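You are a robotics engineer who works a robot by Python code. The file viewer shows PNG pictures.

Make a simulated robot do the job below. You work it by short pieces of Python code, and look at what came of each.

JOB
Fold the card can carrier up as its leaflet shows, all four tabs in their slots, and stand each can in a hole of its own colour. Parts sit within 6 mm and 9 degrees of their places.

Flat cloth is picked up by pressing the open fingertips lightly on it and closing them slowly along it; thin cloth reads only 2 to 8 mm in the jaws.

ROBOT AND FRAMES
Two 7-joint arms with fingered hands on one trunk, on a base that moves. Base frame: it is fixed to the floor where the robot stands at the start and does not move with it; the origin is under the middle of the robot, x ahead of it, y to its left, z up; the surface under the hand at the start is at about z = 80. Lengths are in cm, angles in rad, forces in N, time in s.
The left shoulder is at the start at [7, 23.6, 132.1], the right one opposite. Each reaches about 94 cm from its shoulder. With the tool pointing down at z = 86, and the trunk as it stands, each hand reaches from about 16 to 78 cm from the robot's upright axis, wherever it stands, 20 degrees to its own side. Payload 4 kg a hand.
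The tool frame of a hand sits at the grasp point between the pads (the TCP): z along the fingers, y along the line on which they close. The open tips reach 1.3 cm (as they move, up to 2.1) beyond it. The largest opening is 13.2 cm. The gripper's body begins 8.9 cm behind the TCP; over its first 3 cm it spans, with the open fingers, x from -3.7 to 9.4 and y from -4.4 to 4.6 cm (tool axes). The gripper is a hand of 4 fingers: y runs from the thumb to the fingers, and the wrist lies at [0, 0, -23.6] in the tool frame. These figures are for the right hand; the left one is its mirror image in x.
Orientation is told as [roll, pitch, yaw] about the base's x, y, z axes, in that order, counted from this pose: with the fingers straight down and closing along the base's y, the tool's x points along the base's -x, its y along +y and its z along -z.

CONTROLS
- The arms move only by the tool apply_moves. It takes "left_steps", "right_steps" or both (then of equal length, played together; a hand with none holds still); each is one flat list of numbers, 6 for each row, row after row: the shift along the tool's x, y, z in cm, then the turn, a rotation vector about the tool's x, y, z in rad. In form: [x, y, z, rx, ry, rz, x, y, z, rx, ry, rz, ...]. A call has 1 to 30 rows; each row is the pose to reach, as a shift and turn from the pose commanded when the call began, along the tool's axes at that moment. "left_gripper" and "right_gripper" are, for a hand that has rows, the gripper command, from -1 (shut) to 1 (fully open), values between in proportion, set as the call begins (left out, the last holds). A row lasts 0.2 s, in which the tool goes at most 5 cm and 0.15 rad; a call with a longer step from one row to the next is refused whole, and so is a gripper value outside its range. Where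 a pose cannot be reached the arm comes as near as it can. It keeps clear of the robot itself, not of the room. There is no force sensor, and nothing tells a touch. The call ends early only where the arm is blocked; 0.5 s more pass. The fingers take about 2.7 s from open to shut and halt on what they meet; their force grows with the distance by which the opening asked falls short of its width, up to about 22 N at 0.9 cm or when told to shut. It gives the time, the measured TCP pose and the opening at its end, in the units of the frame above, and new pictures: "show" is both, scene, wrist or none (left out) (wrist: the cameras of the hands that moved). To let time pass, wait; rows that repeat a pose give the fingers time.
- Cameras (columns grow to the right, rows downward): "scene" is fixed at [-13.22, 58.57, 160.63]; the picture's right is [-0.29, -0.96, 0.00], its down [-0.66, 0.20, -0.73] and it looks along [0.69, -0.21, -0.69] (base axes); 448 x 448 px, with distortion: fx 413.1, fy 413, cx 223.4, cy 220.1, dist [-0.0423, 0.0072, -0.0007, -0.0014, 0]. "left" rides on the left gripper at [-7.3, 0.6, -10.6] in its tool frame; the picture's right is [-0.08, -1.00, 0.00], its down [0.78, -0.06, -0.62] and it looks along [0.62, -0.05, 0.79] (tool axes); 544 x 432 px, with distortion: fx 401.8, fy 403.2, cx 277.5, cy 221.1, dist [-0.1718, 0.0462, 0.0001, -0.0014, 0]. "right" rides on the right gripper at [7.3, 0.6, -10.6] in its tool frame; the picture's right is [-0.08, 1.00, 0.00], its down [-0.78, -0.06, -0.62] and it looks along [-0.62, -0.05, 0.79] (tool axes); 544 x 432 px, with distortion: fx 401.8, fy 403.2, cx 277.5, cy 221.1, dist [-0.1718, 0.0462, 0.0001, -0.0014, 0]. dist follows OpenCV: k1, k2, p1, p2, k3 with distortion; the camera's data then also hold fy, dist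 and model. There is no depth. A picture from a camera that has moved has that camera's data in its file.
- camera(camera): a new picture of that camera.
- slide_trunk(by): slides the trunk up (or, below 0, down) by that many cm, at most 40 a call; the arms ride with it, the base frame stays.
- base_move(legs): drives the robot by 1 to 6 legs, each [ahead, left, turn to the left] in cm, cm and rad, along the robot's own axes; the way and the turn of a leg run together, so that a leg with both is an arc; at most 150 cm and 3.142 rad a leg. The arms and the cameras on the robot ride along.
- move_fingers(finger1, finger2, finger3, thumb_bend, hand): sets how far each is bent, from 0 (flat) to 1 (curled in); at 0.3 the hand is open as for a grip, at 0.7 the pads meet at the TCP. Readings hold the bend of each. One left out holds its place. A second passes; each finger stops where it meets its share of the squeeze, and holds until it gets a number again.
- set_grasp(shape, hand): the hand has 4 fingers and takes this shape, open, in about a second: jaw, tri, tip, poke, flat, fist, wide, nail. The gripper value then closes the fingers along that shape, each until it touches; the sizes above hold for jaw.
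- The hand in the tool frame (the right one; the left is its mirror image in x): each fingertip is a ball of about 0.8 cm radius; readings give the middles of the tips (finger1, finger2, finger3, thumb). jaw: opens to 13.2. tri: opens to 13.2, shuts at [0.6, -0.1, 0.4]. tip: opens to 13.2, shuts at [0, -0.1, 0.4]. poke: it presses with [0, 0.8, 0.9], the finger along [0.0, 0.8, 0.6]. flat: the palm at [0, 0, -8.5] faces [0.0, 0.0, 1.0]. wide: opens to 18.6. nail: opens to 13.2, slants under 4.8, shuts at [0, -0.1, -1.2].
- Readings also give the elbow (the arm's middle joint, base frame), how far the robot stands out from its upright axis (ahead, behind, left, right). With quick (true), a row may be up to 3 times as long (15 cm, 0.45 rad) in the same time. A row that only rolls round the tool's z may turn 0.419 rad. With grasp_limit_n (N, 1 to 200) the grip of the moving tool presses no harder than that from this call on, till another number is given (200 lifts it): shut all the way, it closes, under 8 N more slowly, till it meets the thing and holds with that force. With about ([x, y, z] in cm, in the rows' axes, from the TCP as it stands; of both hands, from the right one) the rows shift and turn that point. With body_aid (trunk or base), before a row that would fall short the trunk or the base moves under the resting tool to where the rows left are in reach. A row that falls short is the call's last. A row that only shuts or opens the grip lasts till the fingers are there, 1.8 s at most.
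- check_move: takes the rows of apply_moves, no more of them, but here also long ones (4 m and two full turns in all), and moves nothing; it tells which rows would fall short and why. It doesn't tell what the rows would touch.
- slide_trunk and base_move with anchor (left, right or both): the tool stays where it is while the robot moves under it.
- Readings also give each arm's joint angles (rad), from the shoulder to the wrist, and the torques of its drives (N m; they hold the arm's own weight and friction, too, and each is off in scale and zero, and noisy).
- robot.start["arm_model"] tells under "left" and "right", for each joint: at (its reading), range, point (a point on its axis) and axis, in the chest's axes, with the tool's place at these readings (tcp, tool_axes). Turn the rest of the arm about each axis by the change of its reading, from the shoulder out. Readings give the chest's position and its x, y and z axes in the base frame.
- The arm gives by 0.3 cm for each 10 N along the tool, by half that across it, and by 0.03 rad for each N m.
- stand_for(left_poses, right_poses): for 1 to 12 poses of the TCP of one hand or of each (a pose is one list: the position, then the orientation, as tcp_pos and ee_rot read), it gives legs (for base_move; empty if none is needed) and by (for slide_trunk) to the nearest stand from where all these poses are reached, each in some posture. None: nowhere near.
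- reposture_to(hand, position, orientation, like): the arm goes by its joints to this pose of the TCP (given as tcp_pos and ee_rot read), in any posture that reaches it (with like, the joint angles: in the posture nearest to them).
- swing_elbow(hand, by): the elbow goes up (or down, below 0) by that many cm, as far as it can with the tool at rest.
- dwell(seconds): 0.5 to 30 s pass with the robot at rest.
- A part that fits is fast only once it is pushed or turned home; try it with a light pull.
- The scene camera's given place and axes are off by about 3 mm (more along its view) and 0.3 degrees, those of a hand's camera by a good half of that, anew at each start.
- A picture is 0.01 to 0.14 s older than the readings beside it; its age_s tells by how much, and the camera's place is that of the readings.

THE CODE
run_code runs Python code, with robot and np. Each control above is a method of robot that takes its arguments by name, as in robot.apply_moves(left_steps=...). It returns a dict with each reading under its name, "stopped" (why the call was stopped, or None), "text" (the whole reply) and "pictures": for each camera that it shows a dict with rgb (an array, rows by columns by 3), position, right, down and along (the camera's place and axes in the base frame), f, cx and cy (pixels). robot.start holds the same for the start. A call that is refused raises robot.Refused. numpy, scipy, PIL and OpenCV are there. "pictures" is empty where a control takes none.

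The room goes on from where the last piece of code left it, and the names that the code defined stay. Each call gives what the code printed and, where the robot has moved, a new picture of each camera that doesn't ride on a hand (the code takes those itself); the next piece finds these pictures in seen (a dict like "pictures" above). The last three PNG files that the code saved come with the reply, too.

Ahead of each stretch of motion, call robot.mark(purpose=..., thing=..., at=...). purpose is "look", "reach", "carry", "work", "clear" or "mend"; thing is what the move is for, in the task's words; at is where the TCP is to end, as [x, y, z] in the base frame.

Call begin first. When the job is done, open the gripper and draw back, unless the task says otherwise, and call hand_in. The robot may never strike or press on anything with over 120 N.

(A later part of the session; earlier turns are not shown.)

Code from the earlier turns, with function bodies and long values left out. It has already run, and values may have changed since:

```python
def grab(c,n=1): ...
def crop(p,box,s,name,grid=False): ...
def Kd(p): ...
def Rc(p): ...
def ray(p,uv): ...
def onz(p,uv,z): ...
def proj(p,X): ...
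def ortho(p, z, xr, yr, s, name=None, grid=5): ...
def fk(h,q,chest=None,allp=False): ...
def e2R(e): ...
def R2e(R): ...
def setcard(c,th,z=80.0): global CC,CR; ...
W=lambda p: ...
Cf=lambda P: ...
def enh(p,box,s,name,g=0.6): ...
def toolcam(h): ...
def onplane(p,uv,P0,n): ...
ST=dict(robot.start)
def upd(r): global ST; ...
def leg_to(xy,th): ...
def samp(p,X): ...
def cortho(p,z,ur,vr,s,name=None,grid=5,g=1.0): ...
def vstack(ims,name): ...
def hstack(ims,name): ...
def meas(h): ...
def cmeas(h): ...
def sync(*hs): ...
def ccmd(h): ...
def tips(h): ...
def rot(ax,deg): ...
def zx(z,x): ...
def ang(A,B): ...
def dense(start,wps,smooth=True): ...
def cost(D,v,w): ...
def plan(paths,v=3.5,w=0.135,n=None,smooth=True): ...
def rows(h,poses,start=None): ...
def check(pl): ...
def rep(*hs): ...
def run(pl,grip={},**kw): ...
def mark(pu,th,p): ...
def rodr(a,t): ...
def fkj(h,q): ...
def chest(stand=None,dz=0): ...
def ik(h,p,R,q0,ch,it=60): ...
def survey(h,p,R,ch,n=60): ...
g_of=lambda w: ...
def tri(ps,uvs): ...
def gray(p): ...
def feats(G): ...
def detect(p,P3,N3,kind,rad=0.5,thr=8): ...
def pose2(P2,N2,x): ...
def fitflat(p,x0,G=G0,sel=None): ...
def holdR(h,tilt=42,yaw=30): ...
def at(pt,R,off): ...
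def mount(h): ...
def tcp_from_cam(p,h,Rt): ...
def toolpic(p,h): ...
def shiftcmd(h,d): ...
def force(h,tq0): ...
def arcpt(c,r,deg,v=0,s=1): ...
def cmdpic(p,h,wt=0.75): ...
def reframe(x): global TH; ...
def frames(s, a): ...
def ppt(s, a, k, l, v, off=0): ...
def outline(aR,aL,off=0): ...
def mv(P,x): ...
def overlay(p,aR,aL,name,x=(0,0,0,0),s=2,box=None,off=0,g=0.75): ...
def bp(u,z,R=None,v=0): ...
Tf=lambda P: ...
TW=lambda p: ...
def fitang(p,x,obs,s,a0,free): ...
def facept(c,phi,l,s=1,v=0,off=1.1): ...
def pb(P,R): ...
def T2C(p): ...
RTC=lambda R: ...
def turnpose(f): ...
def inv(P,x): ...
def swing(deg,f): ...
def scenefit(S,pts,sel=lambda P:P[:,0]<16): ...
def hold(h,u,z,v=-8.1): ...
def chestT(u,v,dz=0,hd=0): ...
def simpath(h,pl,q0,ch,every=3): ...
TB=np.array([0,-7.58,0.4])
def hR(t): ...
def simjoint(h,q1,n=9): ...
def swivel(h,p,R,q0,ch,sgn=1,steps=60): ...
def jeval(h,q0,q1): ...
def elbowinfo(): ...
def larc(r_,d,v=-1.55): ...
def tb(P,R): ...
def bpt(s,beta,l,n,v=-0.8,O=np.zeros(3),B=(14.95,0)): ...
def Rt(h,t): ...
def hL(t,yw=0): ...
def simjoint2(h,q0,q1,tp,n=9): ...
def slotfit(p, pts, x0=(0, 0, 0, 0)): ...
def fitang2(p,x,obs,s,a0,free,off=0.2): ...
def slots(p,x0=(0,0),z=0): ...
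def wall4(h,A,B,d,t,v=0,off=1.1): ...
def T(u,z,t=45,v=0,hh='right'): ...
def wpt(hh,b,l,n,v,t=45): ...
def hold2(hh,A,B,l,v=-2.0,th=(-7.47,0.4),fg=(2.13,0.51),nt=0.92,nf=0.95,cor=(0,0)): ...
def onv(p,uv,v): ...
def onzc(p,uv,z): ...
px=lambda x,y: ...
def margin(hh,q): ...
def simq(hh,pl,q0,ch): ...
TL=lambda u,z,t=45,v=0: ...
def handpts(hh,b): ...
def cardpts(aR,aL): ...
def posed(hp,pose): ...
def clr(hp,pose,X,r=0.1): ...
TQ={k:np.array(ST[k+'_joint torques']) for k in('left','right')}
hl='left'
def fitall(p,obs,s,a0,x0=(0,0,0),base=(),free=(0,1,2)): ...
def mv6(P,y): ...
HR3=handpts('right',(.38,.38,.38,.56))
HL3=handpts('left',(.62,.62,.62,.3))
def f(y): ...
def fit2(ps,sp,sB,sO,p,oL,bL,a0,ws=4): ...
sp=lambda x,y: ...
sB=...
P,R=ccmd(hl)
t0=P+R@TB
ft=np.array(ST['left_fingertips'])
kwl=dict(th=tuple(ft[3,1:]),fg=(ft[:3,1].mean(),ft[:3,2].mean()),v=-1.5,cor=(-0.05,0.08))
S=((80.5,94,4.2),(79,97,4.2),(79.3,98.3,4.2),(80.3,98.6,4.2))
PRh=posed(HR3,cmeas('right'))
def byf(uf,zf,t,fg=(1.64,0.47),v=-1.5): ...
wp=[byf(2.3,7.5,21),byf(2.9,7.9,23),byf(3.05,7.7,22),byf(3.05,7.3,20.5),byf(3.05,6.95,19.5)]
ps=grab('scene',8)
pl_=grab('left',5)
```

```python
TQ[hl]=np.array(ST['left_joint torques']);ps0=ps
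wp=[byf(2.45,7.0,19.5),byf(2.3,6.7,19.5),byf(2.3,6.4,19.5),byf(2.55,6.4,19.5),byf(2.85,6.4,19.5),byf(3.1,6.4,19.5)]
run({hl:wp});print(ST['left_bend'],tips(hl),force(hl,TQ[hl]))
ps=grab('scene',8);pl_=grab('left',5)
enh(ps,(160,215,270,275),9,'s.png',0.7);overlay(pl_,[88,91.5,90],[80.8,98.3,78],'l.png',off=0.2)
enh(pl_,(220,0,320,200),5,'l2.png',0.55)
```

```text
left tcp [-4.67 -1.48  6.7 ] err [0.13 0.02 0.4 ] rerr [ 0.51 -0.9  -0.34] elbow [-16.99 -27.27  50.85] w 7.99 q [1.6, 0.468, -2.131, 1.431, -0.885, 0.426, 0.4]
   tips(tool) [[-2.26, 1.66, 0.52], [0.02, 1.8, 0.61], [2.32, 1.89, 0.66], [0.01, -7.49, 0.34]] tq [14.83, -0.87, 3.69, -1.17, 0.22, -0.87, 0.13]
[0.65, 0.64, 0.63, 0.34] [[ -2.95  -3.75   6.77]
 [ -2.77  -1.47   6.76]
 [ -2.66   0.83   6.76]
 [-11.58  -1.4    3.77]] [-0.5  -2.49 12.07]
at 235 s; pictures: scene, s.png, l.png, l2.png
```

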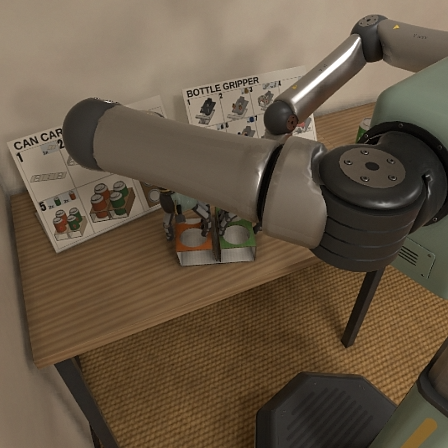

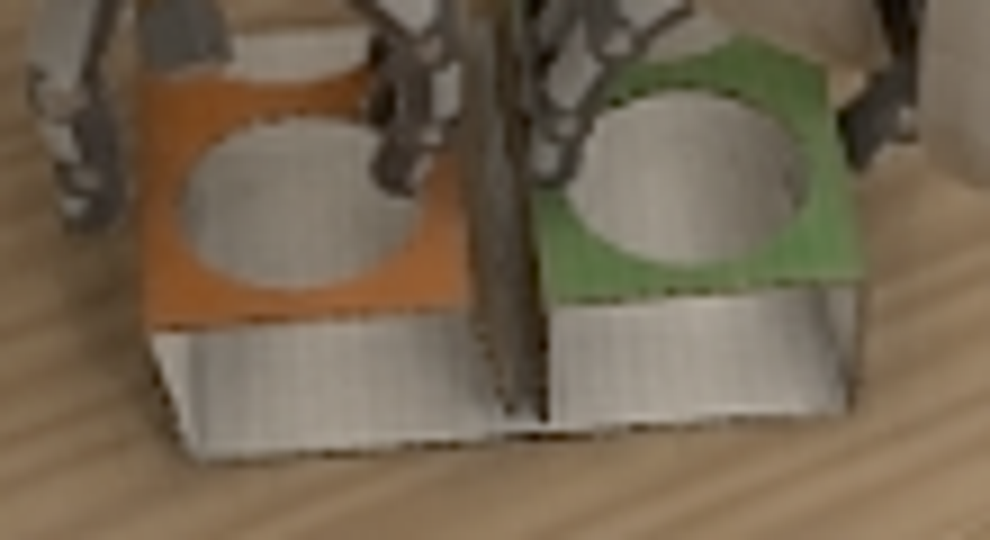

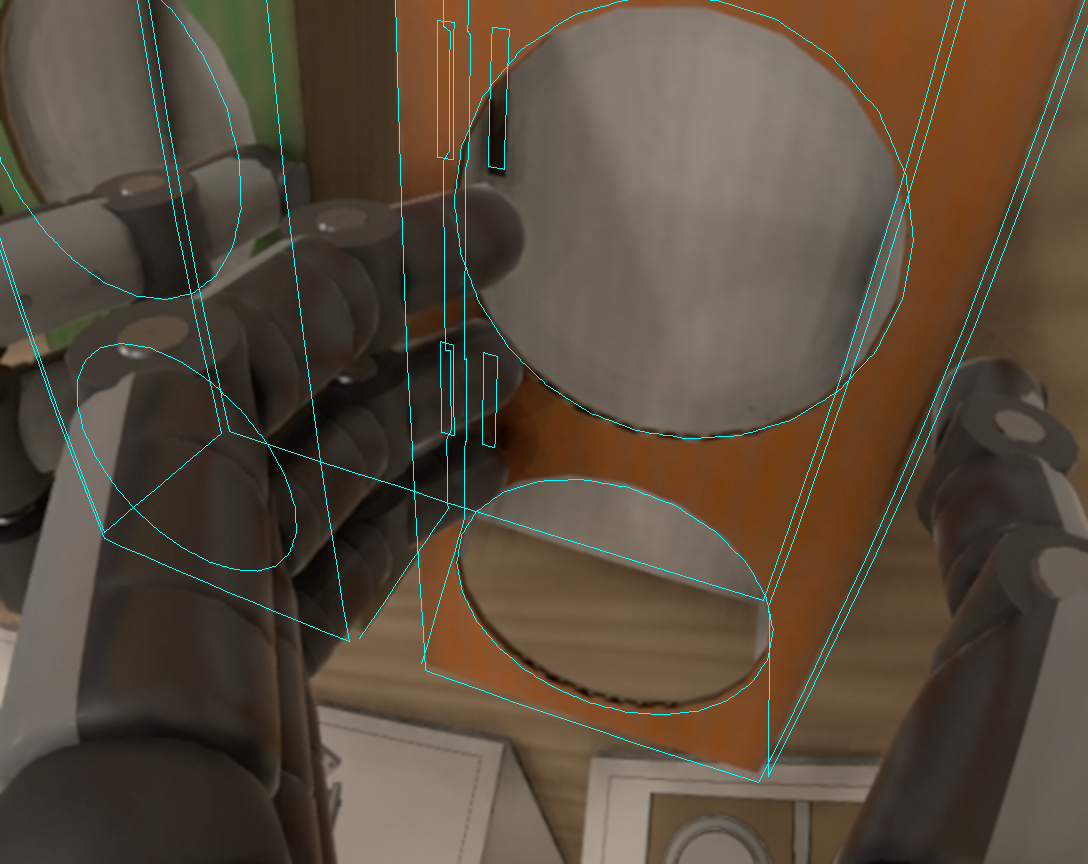

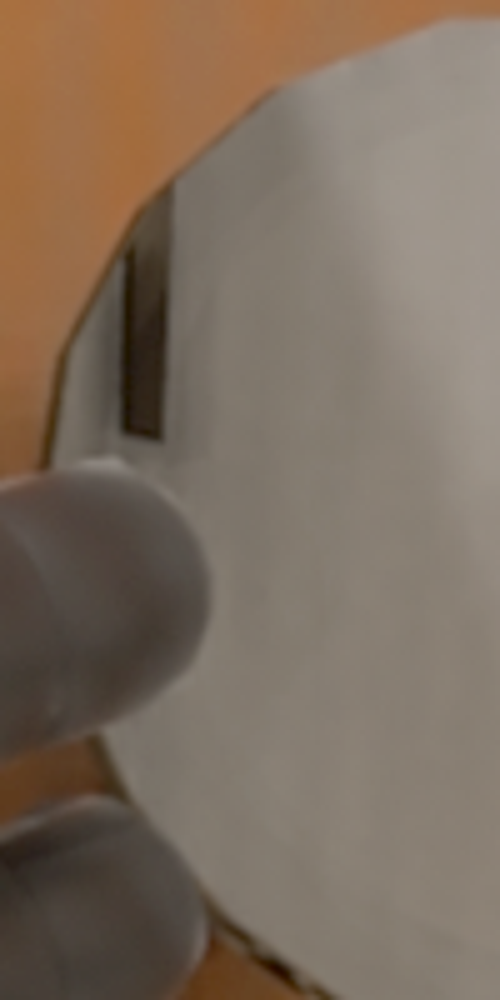

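```python
run({hl:[byf(3.02,6.65,19.5),byf(2.95,6.93,19.5)]});print(ST['left_bend'],tips(hl),force(hl,TQ[hl]))
ps=grab('scene',8);pl_=grab('left',5)
enh(ps,(160,215,270,275),9,'s.png',0.7)
enh(pl_,(220,0,320,120),7,'l2.png',0.55)
```

```text
left tcp [-4.66 -1.49  6.73] err [-0.01  0.01 -0.1 ] rerr [ 0.11 -0.27  0.  ] elbow [-16.86 -27.07  51.02] w 7.99 q [1.606, 0.468, -2.129, 1.443, -0.894, 0.412, 0.412]
   tips(tool) [[-2.26, 1.66, 0.52], [-0.01, 1.49, 0.57], [2.29, 1.63, 0.5], [0.01, -7.49, 0.34]] tq [18.75, -1.11, 6.63, 0.12, -0.02, 0.62, 0.05]
[0.65, 0.66, 0.65, 0.34] [[ -2.92  -3.75   6.8 ]
 [ -3.07  -1.5    6.7 ]
 [ -2.96   0.8    6.82]
 [-11.6   -1.47   3.88]] [-2.3   0.69  0.03]
at 236 s; pictures: scene, s.png, l2.png
```

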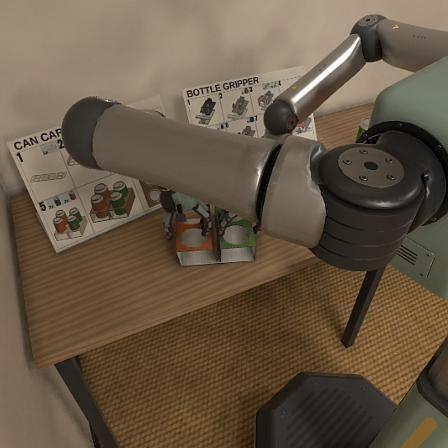

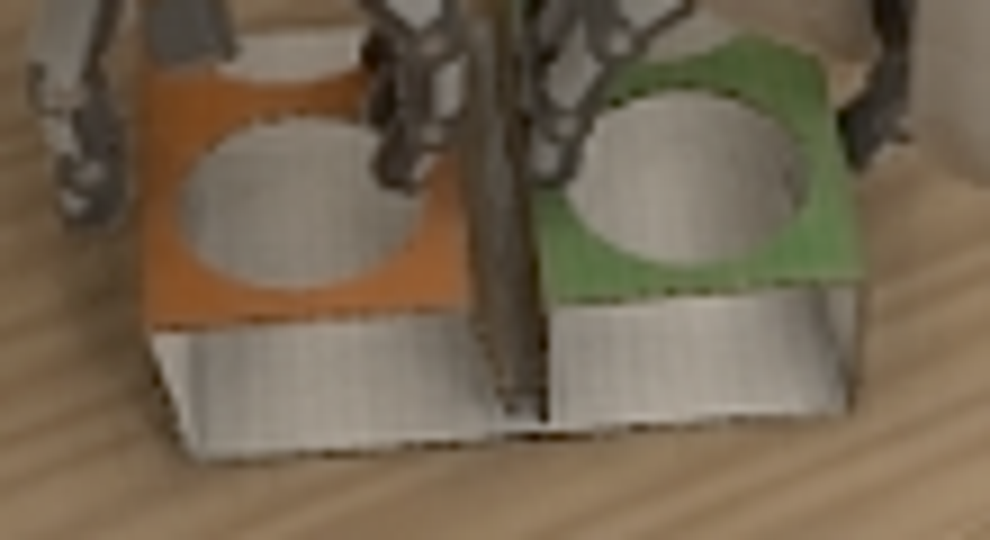

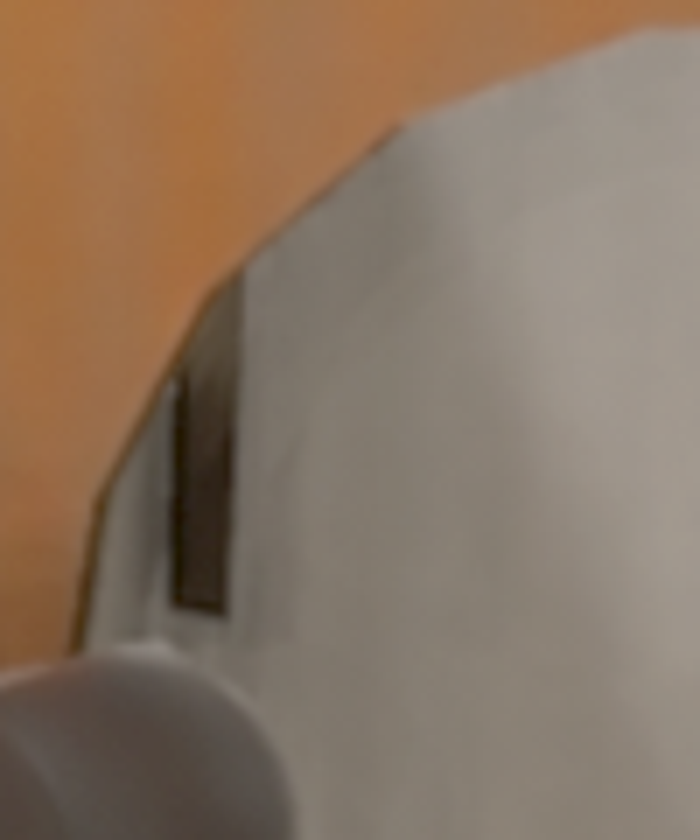

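```python
mark('mend','left end flap',TL(13.3,2.8,16,-1.4)[0])
run(plan({hl:[TL(11.8,4.8,27,-1.4),TL(11.5,6.8,34,-1.4),TL(10.6,7.2,36,-1.4)]},v=2,w=0.11))
upd(robot.move_fingers(finger1=0.47,finger2=0.47,finger3=0.47,thumb_bend=0.3,hand='left'));print(ST['left_bend'],ST['left_fingertips'])
ps=grab('scene',4);pl_=grab('left',2)
enh(ps,(160,215,270,275),9,'s.png',0.7);overlay(pl_,[88,91.5,90],[81,96.5,78],'l.png',off=0.2);print(tips(hl))
```

```text
left tcp [-4.45 -1.42 11.99] err [ 0.25 -0.02  0.01] rerr [-0.17 -0.1  -0.11] elbow [-17.43 -28.59  51.36] w 7.99 q [1.609, 0.515, -2.087, 1.316, -0.923, 0.763, 0.295]
   tips(tool) [[-2.26, 1.66, 0.52], [0.04, 1.67, 0.48], [2.33, 1.68, 0.54], [0.01, -7.49, 0.34]] tq [20.52, -0.15, 7.53, -1.29, 0.28, 0.69, 0.04]
[0.48, 0.48, 0.48, 0.3] [[-2.29, 4.49, 0.58], [-0.01, 4.38, 0.54], [2.3, 4.53, 0.6], [0.02, -7.81, 0.29]]
[[ -0.5   -3.71  14.13]
 [ -0.61  -1.43  14.09]
 [ -0.44   0.88  14.13]
 [-10.6   -1.4    7.11]]
at 239 s; pictures: scene, s.png, l.png
```

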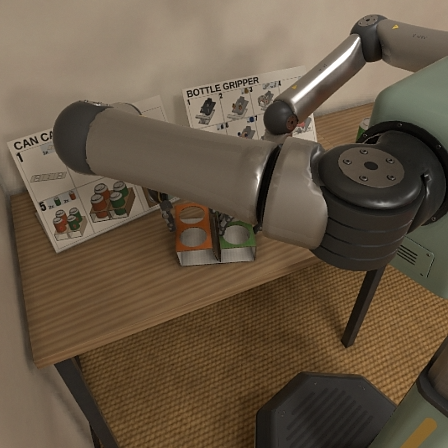

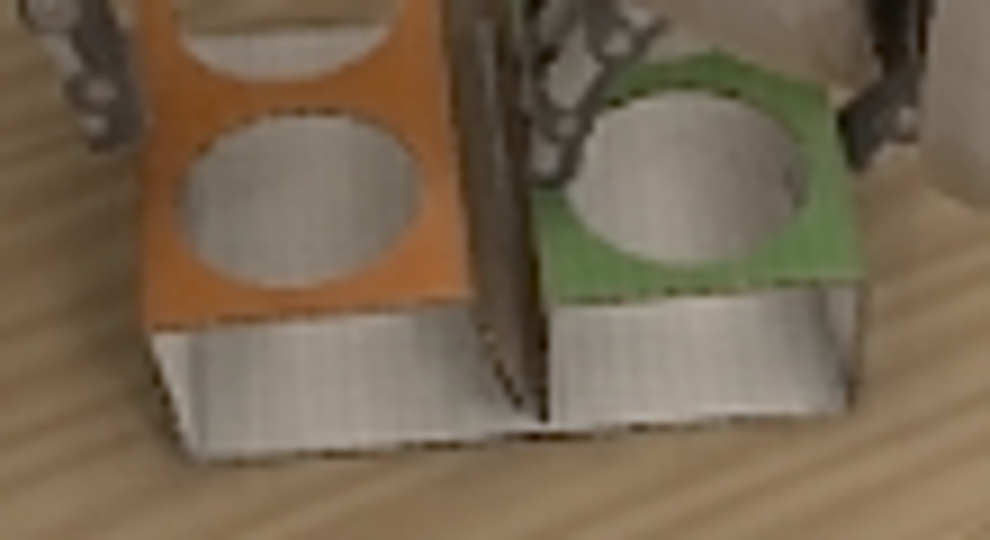

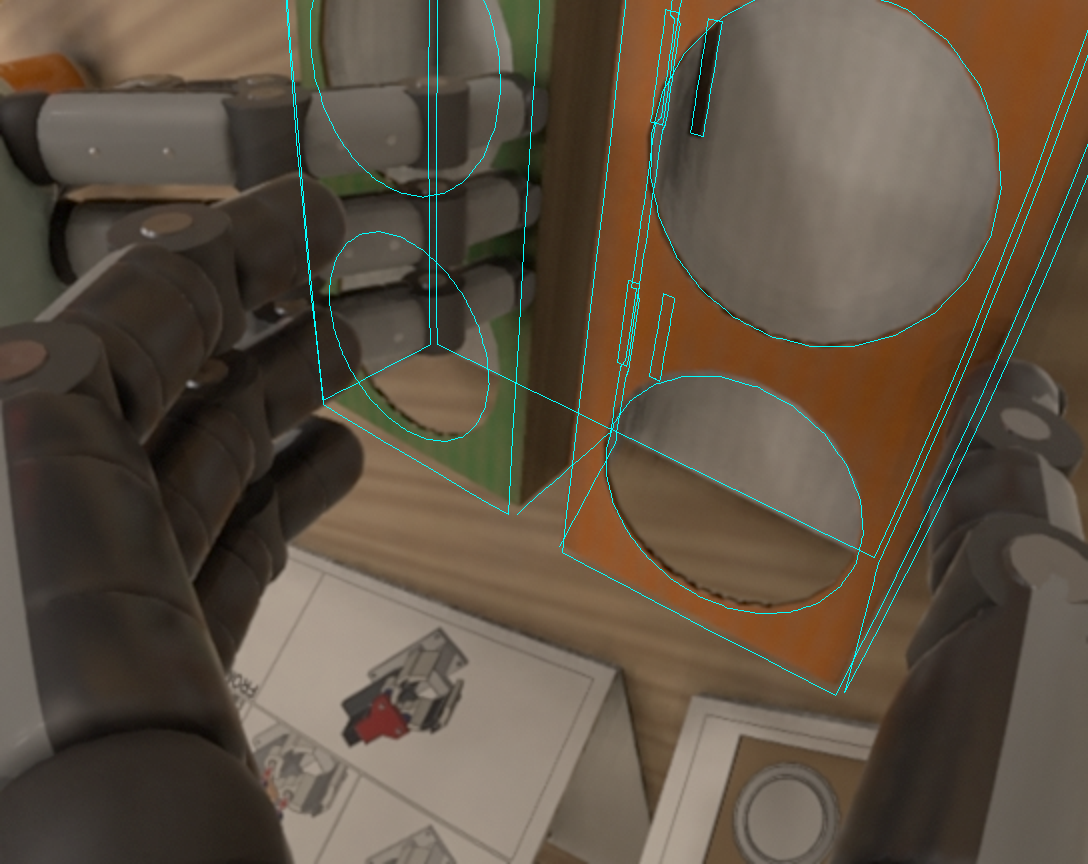

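```python
def TT(u,z,t,v=-1.4,th=(-7.75,0.3)):
    R=Rt(hl,t);return (at([-u,v,z],R,[0,*th]),R)
arc=[TT(9.4+6.33*np.cos(np.radians(b)),6.33*np.sin(np.radians(b)),t) for b,t in((83,36),(79,36),(73,36.5),(66,37),(60,38),(56,38))]
wp=[TT(10.25,6.8,36)]+arc+[TT(13.6,5.7,38),TT(14.3,5.0,38)]
run({hl:wp});print(tips(hl))
ps=grab('scene',6);pl_=grab('left',2)
enh(ps,(160,215,270,275),9,'s.png',0.7);overlay(pl_,[88,91.5,90],[57,96.5,77],'l.png',off=0.2)
```

```text
left tcp [-8.35 -1.47  9.77] err [ 0.03 -0.07 -0.24] rerr [-0.23 -0.33 -0.11] elbow [-16.83 -27.25  49.85] w 10.97 q [1.593, 0.464, -2.203, 1.136, -0.871, 0.925, 0.206]
   tips(tool) [[-2.26, 4.63, 0.39], [-0.05, 4.54, 0.58], [2.3, 4.59, 0.63], [0.02, -7.75, 0.35]] tq [22.11, 0.37, 6.47, -1.85, 0.27, 0.63, 0.04]
[[ -4.48  -3.72  12.34]
 [ -4.43  -1.52  12.13]
 [ -4.36   0.83  12.11]
 [-14.21  -1.46   4.69]]
at 241 s; pictures: scene, s.png, l.png
```

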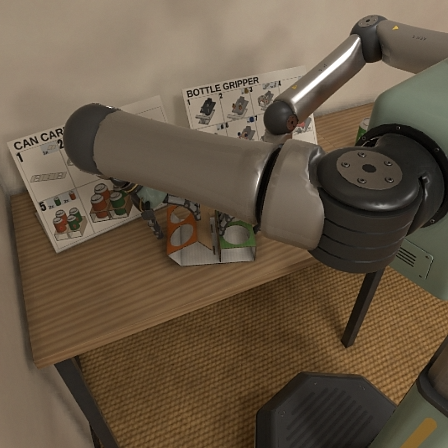

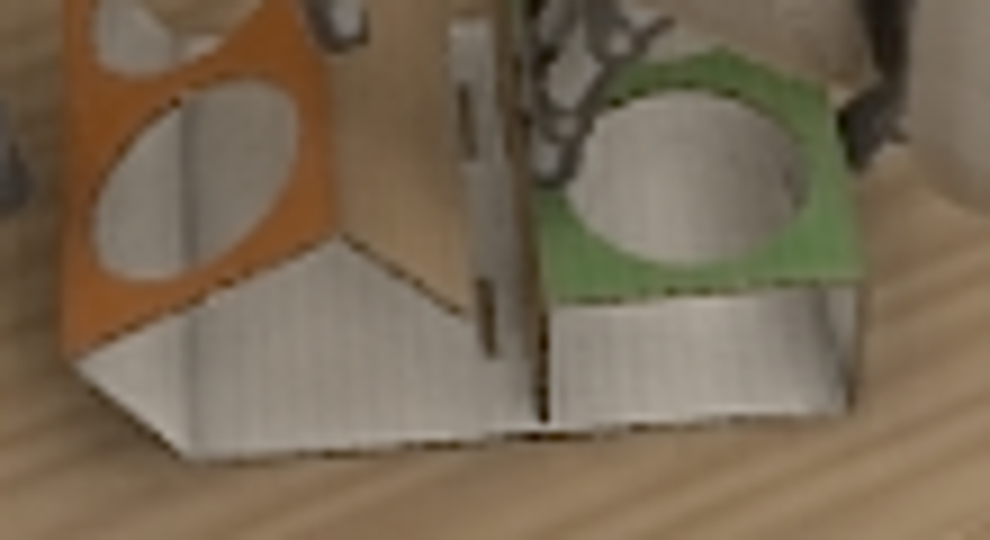

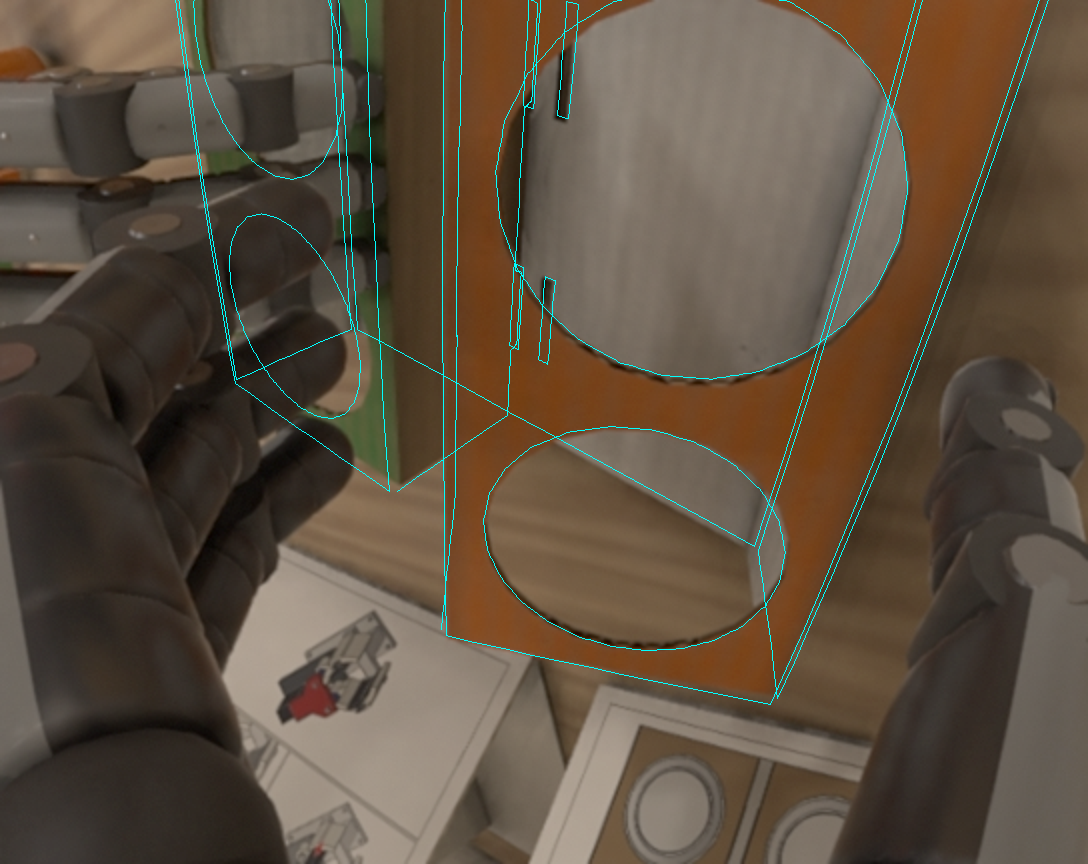

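```python
run(plan({hl:[TT(14.2,3.8,32),TT(13.6,2.95,23),TT(13.4,2.85,16)]},v=2,w=0.12))
upd(robot.move_fingers(finger1=0.69,finger2=0.69,finger3=0.69,hand='left'));print(ST['left_bend'],tips(hl))
upd(robot.dwell(seconds=0.5));print(ST['left_bend'],tips(hl))
pl_=grab('left',1);ps=grab('scene',8)
enh(ps,(160,215,270,275),9,'s.png',0.7);overlay(pl_,[88,91.5,90],[55,97,136],'l.png',off=0.2)
```

```text
left tcp [-5.98 -1.49  5.32] err [ 0.06 -0.09  0.05] rerr [-0.   -0.1  -0.11] elbow [-16.56 -26.41  50.88] w 11.24 q [1.611, 0.442, -2.166, 1.428, -0.887, 0.368, 0.421]
   tips(tool) [[-2.26, 4.63, 0.39], [0.07, 4.6, 0.65], [2.3, 4.59, 0.63], [0.1, -7.93, 0.14]] tq [20.11, -0.46, 7.34, -1.16, 0.26, 0.3, 0.09]
[0.62, 0.62, 0.59, 0.28] [[ -3.94  -3.78   5.4 ]
 [ -3.91  -1.53   5.19]
 [ -3.39   0.77   5.33]
 [-13.56  -1.45   2.83]]
[0.63, 0.63, 0.59, 0.27] [[ -4.14  -3.8    5.29]
 [ -4.07  -1.52   5.19]
 [ -3.46   0.85   5.26]
 [-13.65  -1.45   2.92]]
at 245 s; pictures: scene, s.png, l.png
```

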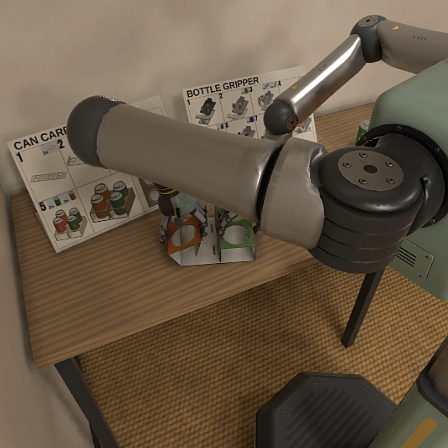

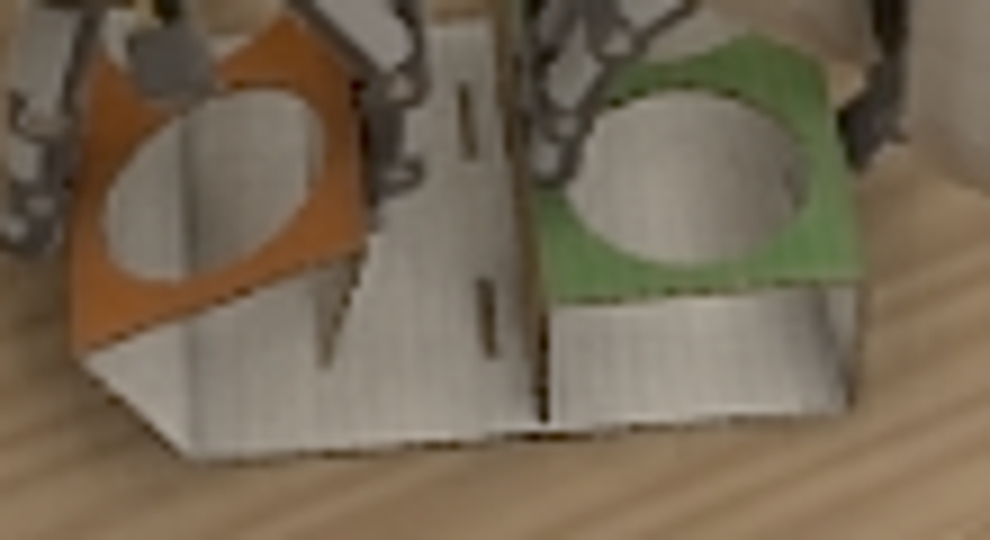

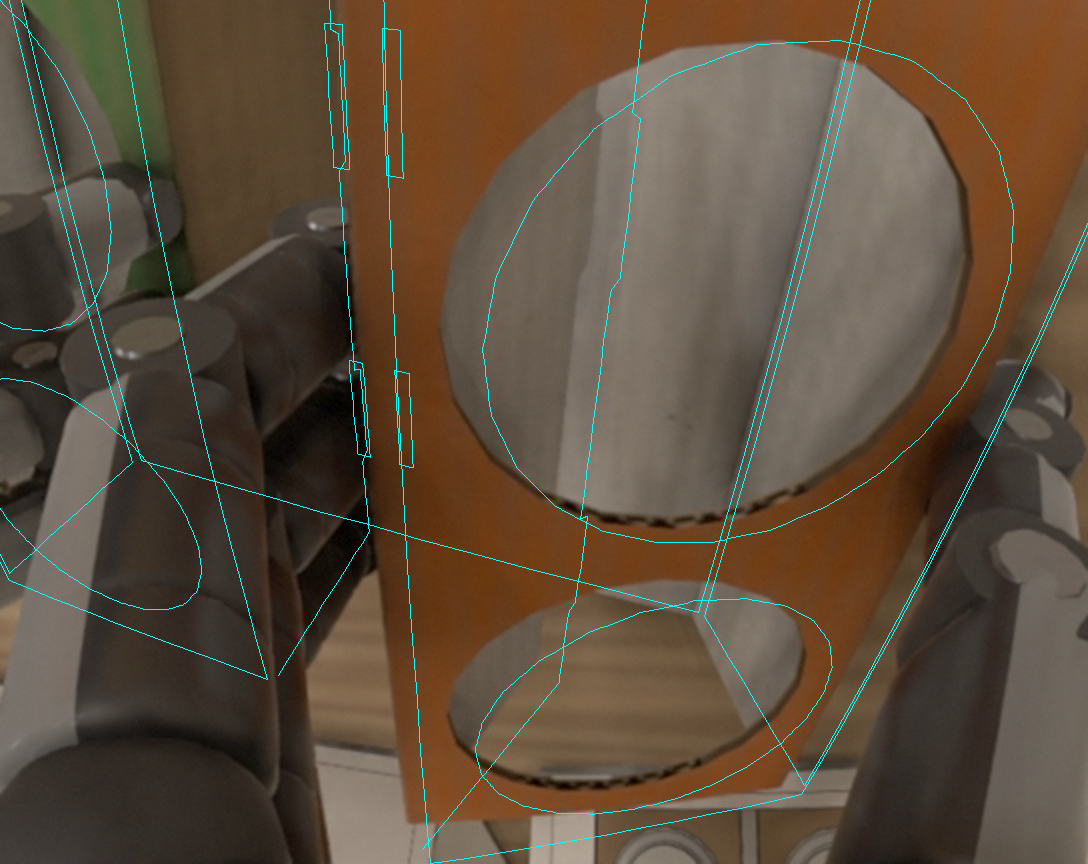

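```python
upd(robot.move_fingers(finger1=0.675,finger2=0.675,finger3=0.675,hand='left'));print(ST['left_bend'],tips(hl))
pl_=grab('left',1);ps=grab('scene',8)
enh(ps,(160,215,270,275),9,'s.png',0.7);overlay(pl_,[88,91.5,90],[59,97.5,136],'l.png',off=0.2)
```

```text
[0.68, 0.68, 0.67, 0.3] [[ -4.65  -3.79   5.1 ]
 [ -4.7   -1.48   5.38]
 [ -4.53   0.85   5.23]
 [-13.81  -1.51   2.94]]
at 246 s; pictures: scene, s.png, l.png
```

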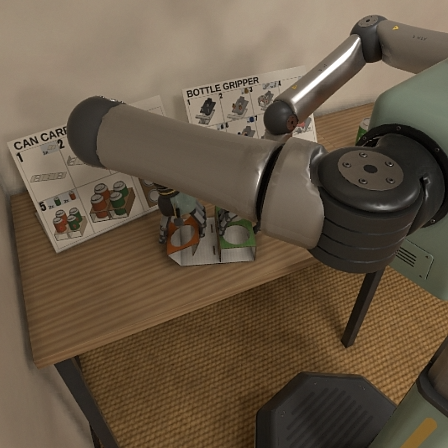

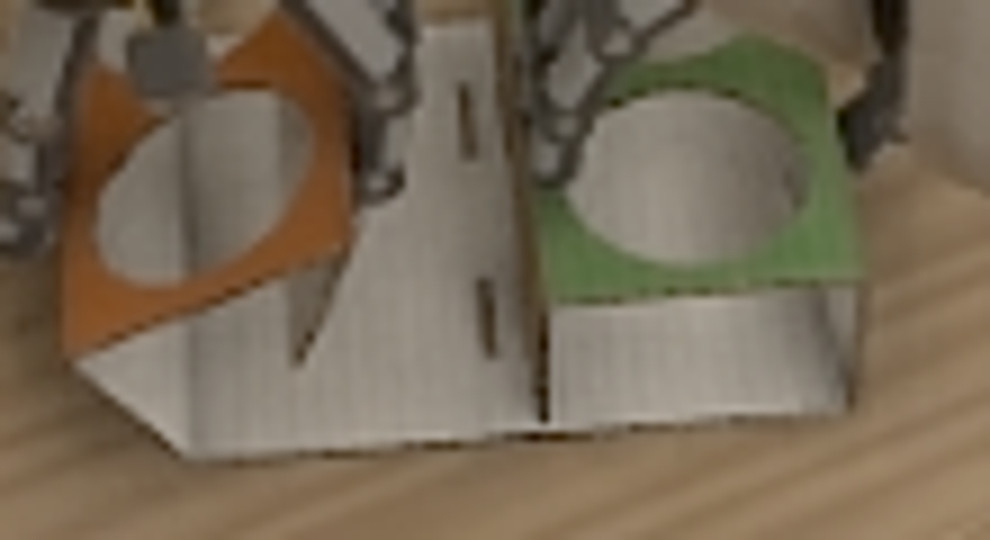

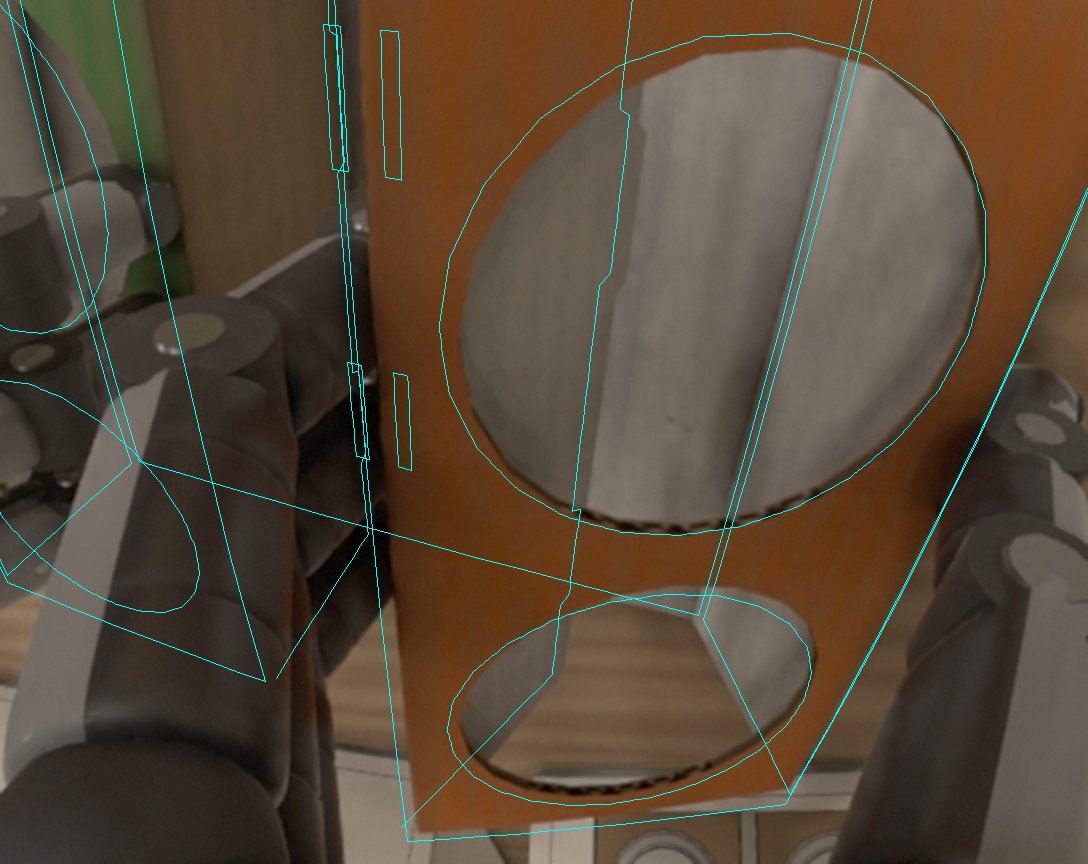

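```python
upd(robot.move_fingers(finger1=0.49,finger2=0.49,finger3=0.49,thumb_bend=0.3,hand='left'))
wp=[TT(13.3,3.0,24),TT(12.8,3.3,33),TT(12.1,3.65,37),TT(11.5,3.9,37)]
mark('work','left tabs into their slots',TL(10.3,4.2,16,-1.3)[0])
run(plan({hl:wp},v=1.5,w=0.1))
upd(robot.move_fingers(finger1=0.65,finger2=0.65,finger3=0.65,hand='left'));print(ST['left_bend'],ST['left_fingertips'],tips(hl))
pl_=grab('left',1);ps=grab('scene',8);pl_=grab('left',2)
enh(ps,(160,215,270,275),9,'s.png',0.7);overlay(pl_,[88,91.5,90],[74,97,90],'l.png',off=0.2)
```

```text
left tcp [-5.47 -1.51  8.84] err [ 0.02 -0.11  0.04] rerr [ 0.06 -0.07  0.  ] elbow [-17.13 -27.85  49.02] w 10.97 q [1.562, 0.489, -2.128, 1.23, -0.878, 0.803, 0.253]
   tips(tool) [[-2.23, 4.22, 0.47], [0.02, 4.37, 0.55], [2.33, 4.35, 0.54], [0.02, -8.03, 0.2]] tq [20.36, -0.92, 7.01, -0.55, 0.19, 1.1, 0.03]
[0.65, 0.65, 0.65, 0.23] [[-2.29, 1.77, 0.45], [0.0, 1.68, 0.5], [2.37, 1.73, 0.48], [0.1, -8.07, 0.2]] [[ -3.81  -3.76   9.51]
 [ -3.85  -1.47   9.41]
 [ -3.82   0.9    9.45]
 [-11.82  -1.37   3.79]]
at 250 s; pictures: scene, s.png, l.png
```

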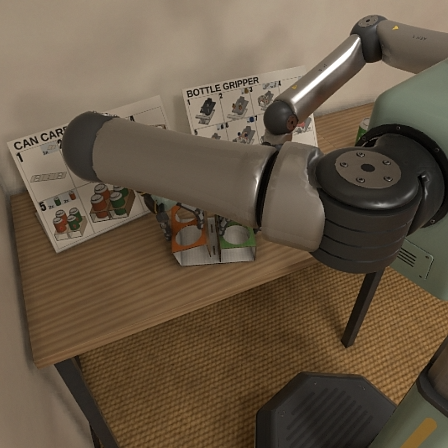

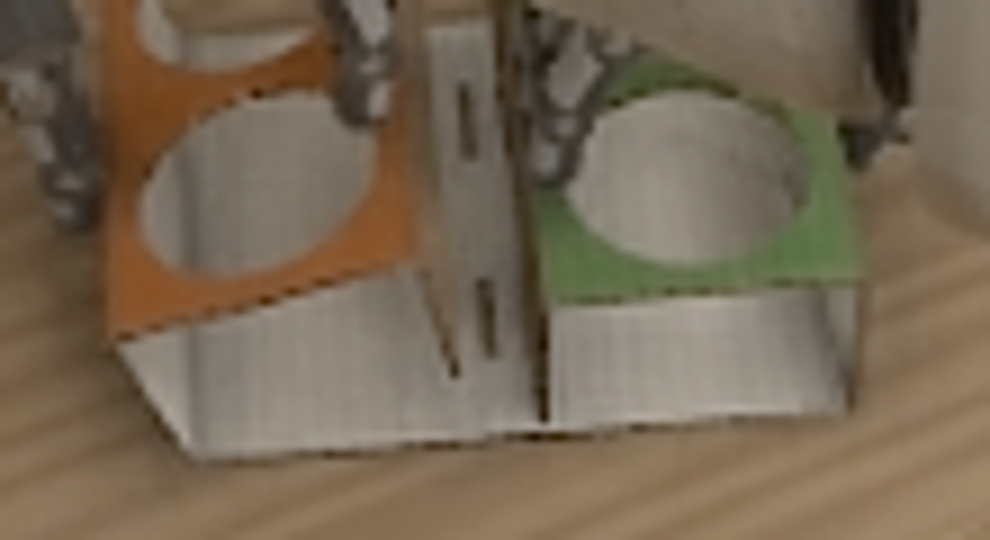

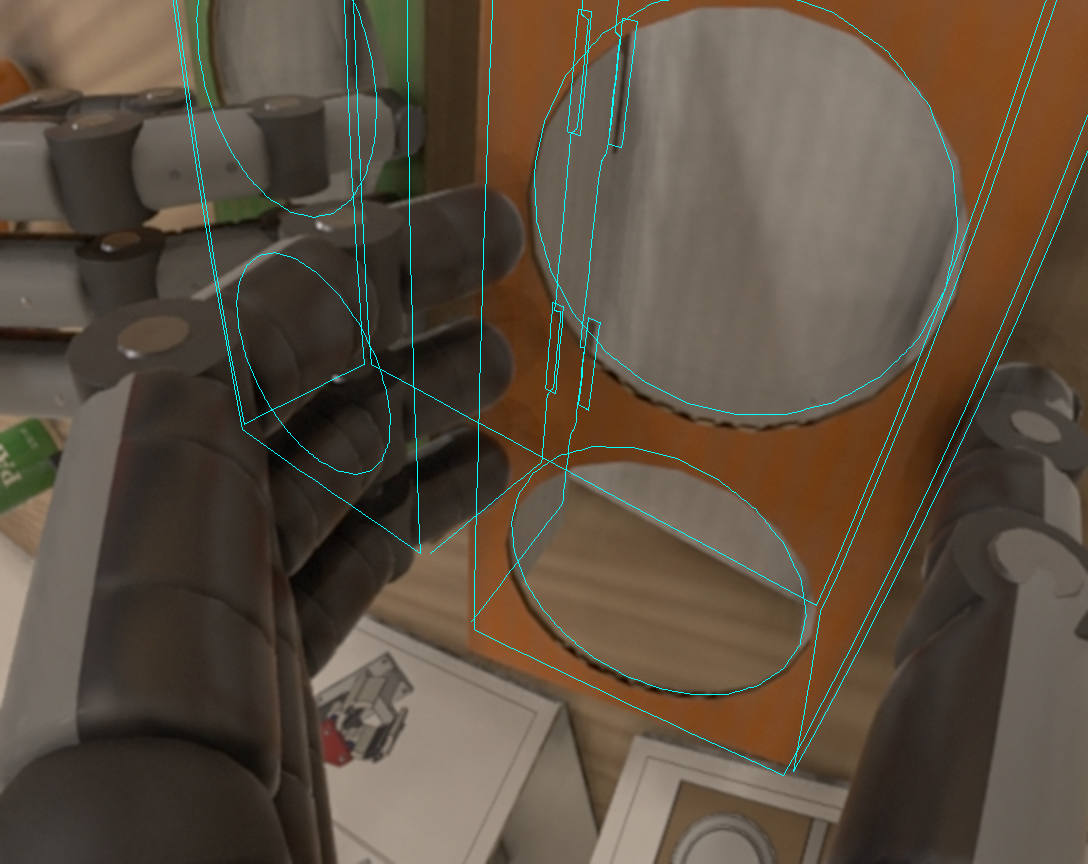

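```python
x,a,so=fit2(ps,sp,sB,[((112,343),(1,0,-8.6)),((417,262),(1,8.8,-8.6)),((457,378),(2,5.33,-8.33))],pl_,[((791,768),(1,0,8.6),1),((470,645),(1,8.8,8.6),1),((969,230),(1,0.95,-4.1),np.array([1,.1])),((529,190),(1,7.85,-4.1),np.array([1,.1]))],[((617,152),(-.8,-2.55,0))],[71,96,94])
from scipy.optimize import fsolve
print('lands',fsolve(lambda A:ppt(-1,[A[0],a[1],a[2]],2,5.63,0,.1)[2],[80]), np.linalg.norm(ppt(-1,a,2,5.63,0,.1)-[-9.4,0,0])-9.4)
print('slot at',fsolve(lambda y:ppt(-1,[y[0],y[1],a[2]],2,5.63,0,.1)[[0,2]]-[-.65,0],[88,90]))
```

```text
[0.101, -0.092, -0.005, 70.453, 95.469, 95.004, 0.021, 0.86] [ 0.6   0.61 -0.05 -0.07 -0.06  2.92 -1.67 -1.61  2.   -2.36 -0.23  0.92 -1.72 -2.4   0.77 -0.27  0.4   2.05  0.79  3.7  -1.16  2.04 -2.25  3.13
  1.38 -0.45  0.04 -4.68]
lands [83.86] -1.5199181304320257
slot at [93.01 86.48]
at 250 s; pictures: none, as the robot has not moved
```

```python
thL=(-8.07,0.2)
run({hl:[TT(u,z,t,th=thL) for u,z,t in((11.55,3.9,36),(11.1,4.05,34),(10.7,4.15,32),(10.4,4.2,30.5),(10.25,4.2,30))]});print(ST['left_bend'],ST['left_fingertips'],tips(hl))
ps=grab('scene',8);pl_=grab('left',5)
enh(ps,(160,215,270,275),9,'s.png',0.7);overlay(pl_,[88,91.5,90],[90,89.5,95],'l.png',off=0.2)
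enh(pl_,(250,0,350,120),7,'l2.png',0.55)
```

```text
left tcp [-3.41 -1.42  8.43] err [-0.05 -0.02  0.02] rerr [ 0.23 -0.08  0.12] elbow [-17.3  -28.05  50.44] w 8.66 q [1.604, 0.494, -2.126, 1.393, -0.853, 0.611, 0.38]
   tips(tool) [[-2.29, 1.62, 0.49], [0.0, 1.68, 0.5], [2.26, 1.57, 0.52], [-0.01, -8.36, -0.03]] tq [20.14, -1.46, 8.09, 0.29, 0.55, 1.1, 0.05]
[0.65, 0.65, 0.65, 0.31] [[-2.29, 1.62, 0.49], [0.0, 1.68, 0.5], [2.26, 1.57, 0.52], [-0.01, -8.36, -0.03]] [[ -1.76  -3.71   8.81]
 [ -1.71  -1.42   8.84]
 [ -1.8    0.84   8.78]
 [-10.66  -1.43   4.27]]
at 252 s; pictures: scene, s.png, l.png, l2.png
```

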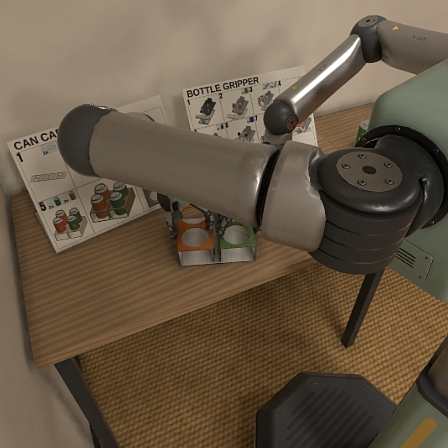

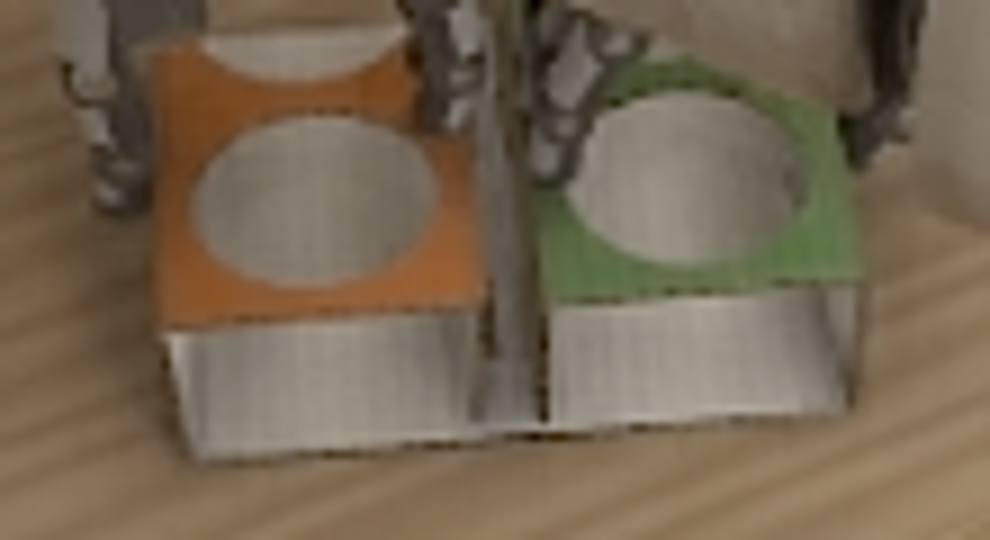

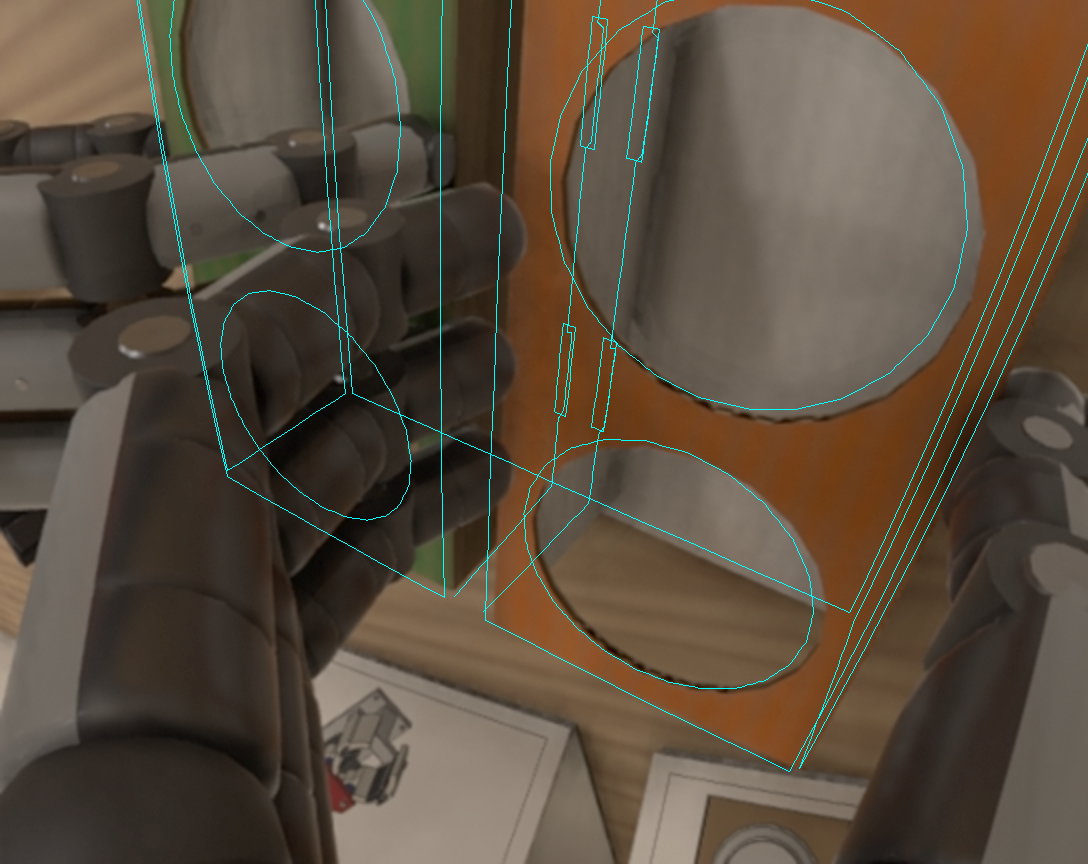

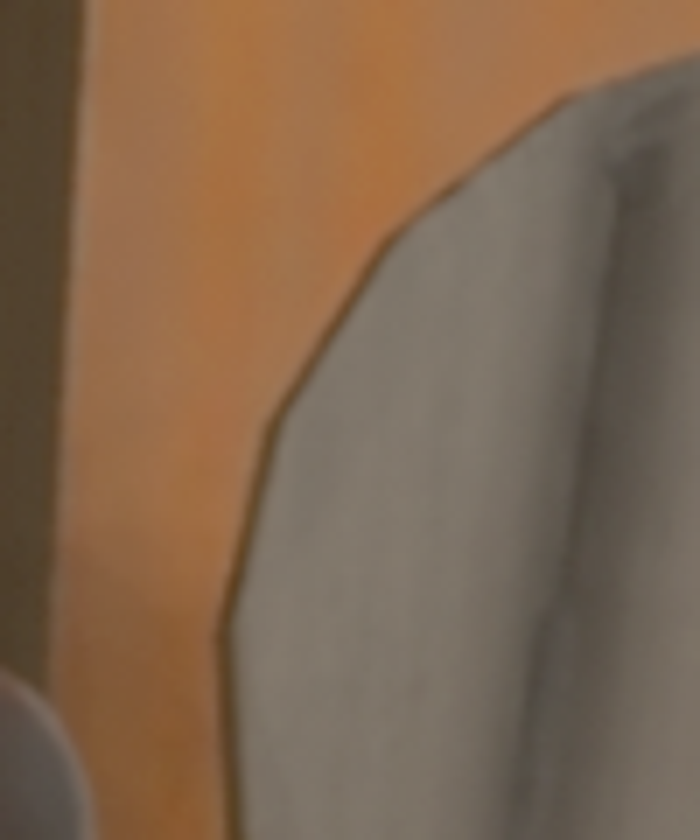

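```python
run({hl:[TT(u,z,t,th=thL) for u,z,t in((10.08,4.2,30),(9.9,4.2,30),(9.7,4.2,30))]});print(ST['left_bend'],ST['left_fingertips'][3],tips(hl)[3])
ps=grab('scene',8);pl_=grab('left',5)
enh(ps,(160,215,270,275),9,'s.png',0.7);overlay(pl_,[88,91.5,90],[92,87.5,95],'l.png',off=0.2)
enh(pl_,(270,0,370,120),7,'l2.png',0.55)
```

```text
left tcp [-2.96 -1.39  8.43] err [-0.15  0.01  0.02] rerr [0.11 0.03 0.06] elbow [-17.04 -27.98  50.31] w 8.75 q [1.602, 0.494, -2.117, 1.407, -0.853, 0.597, 0.393]
   tips(tool) [[-2.29, 1.62, 0.49], [0.0, 1.68, 0.5], [2.26, 1.57, 0.52], [-0.01, -8.36, -0.03]] tq [19.54, -1.67, 8.58, 0.23, 0.91, 1.32, 0.01]
[0.65, 0.65, 0.65, 0.31] [-0.01, -8.36, -0.03] [-10.22  -1.4    4.28]
at 253 s; pictures: scene, s.png, l.png, l2.png
```

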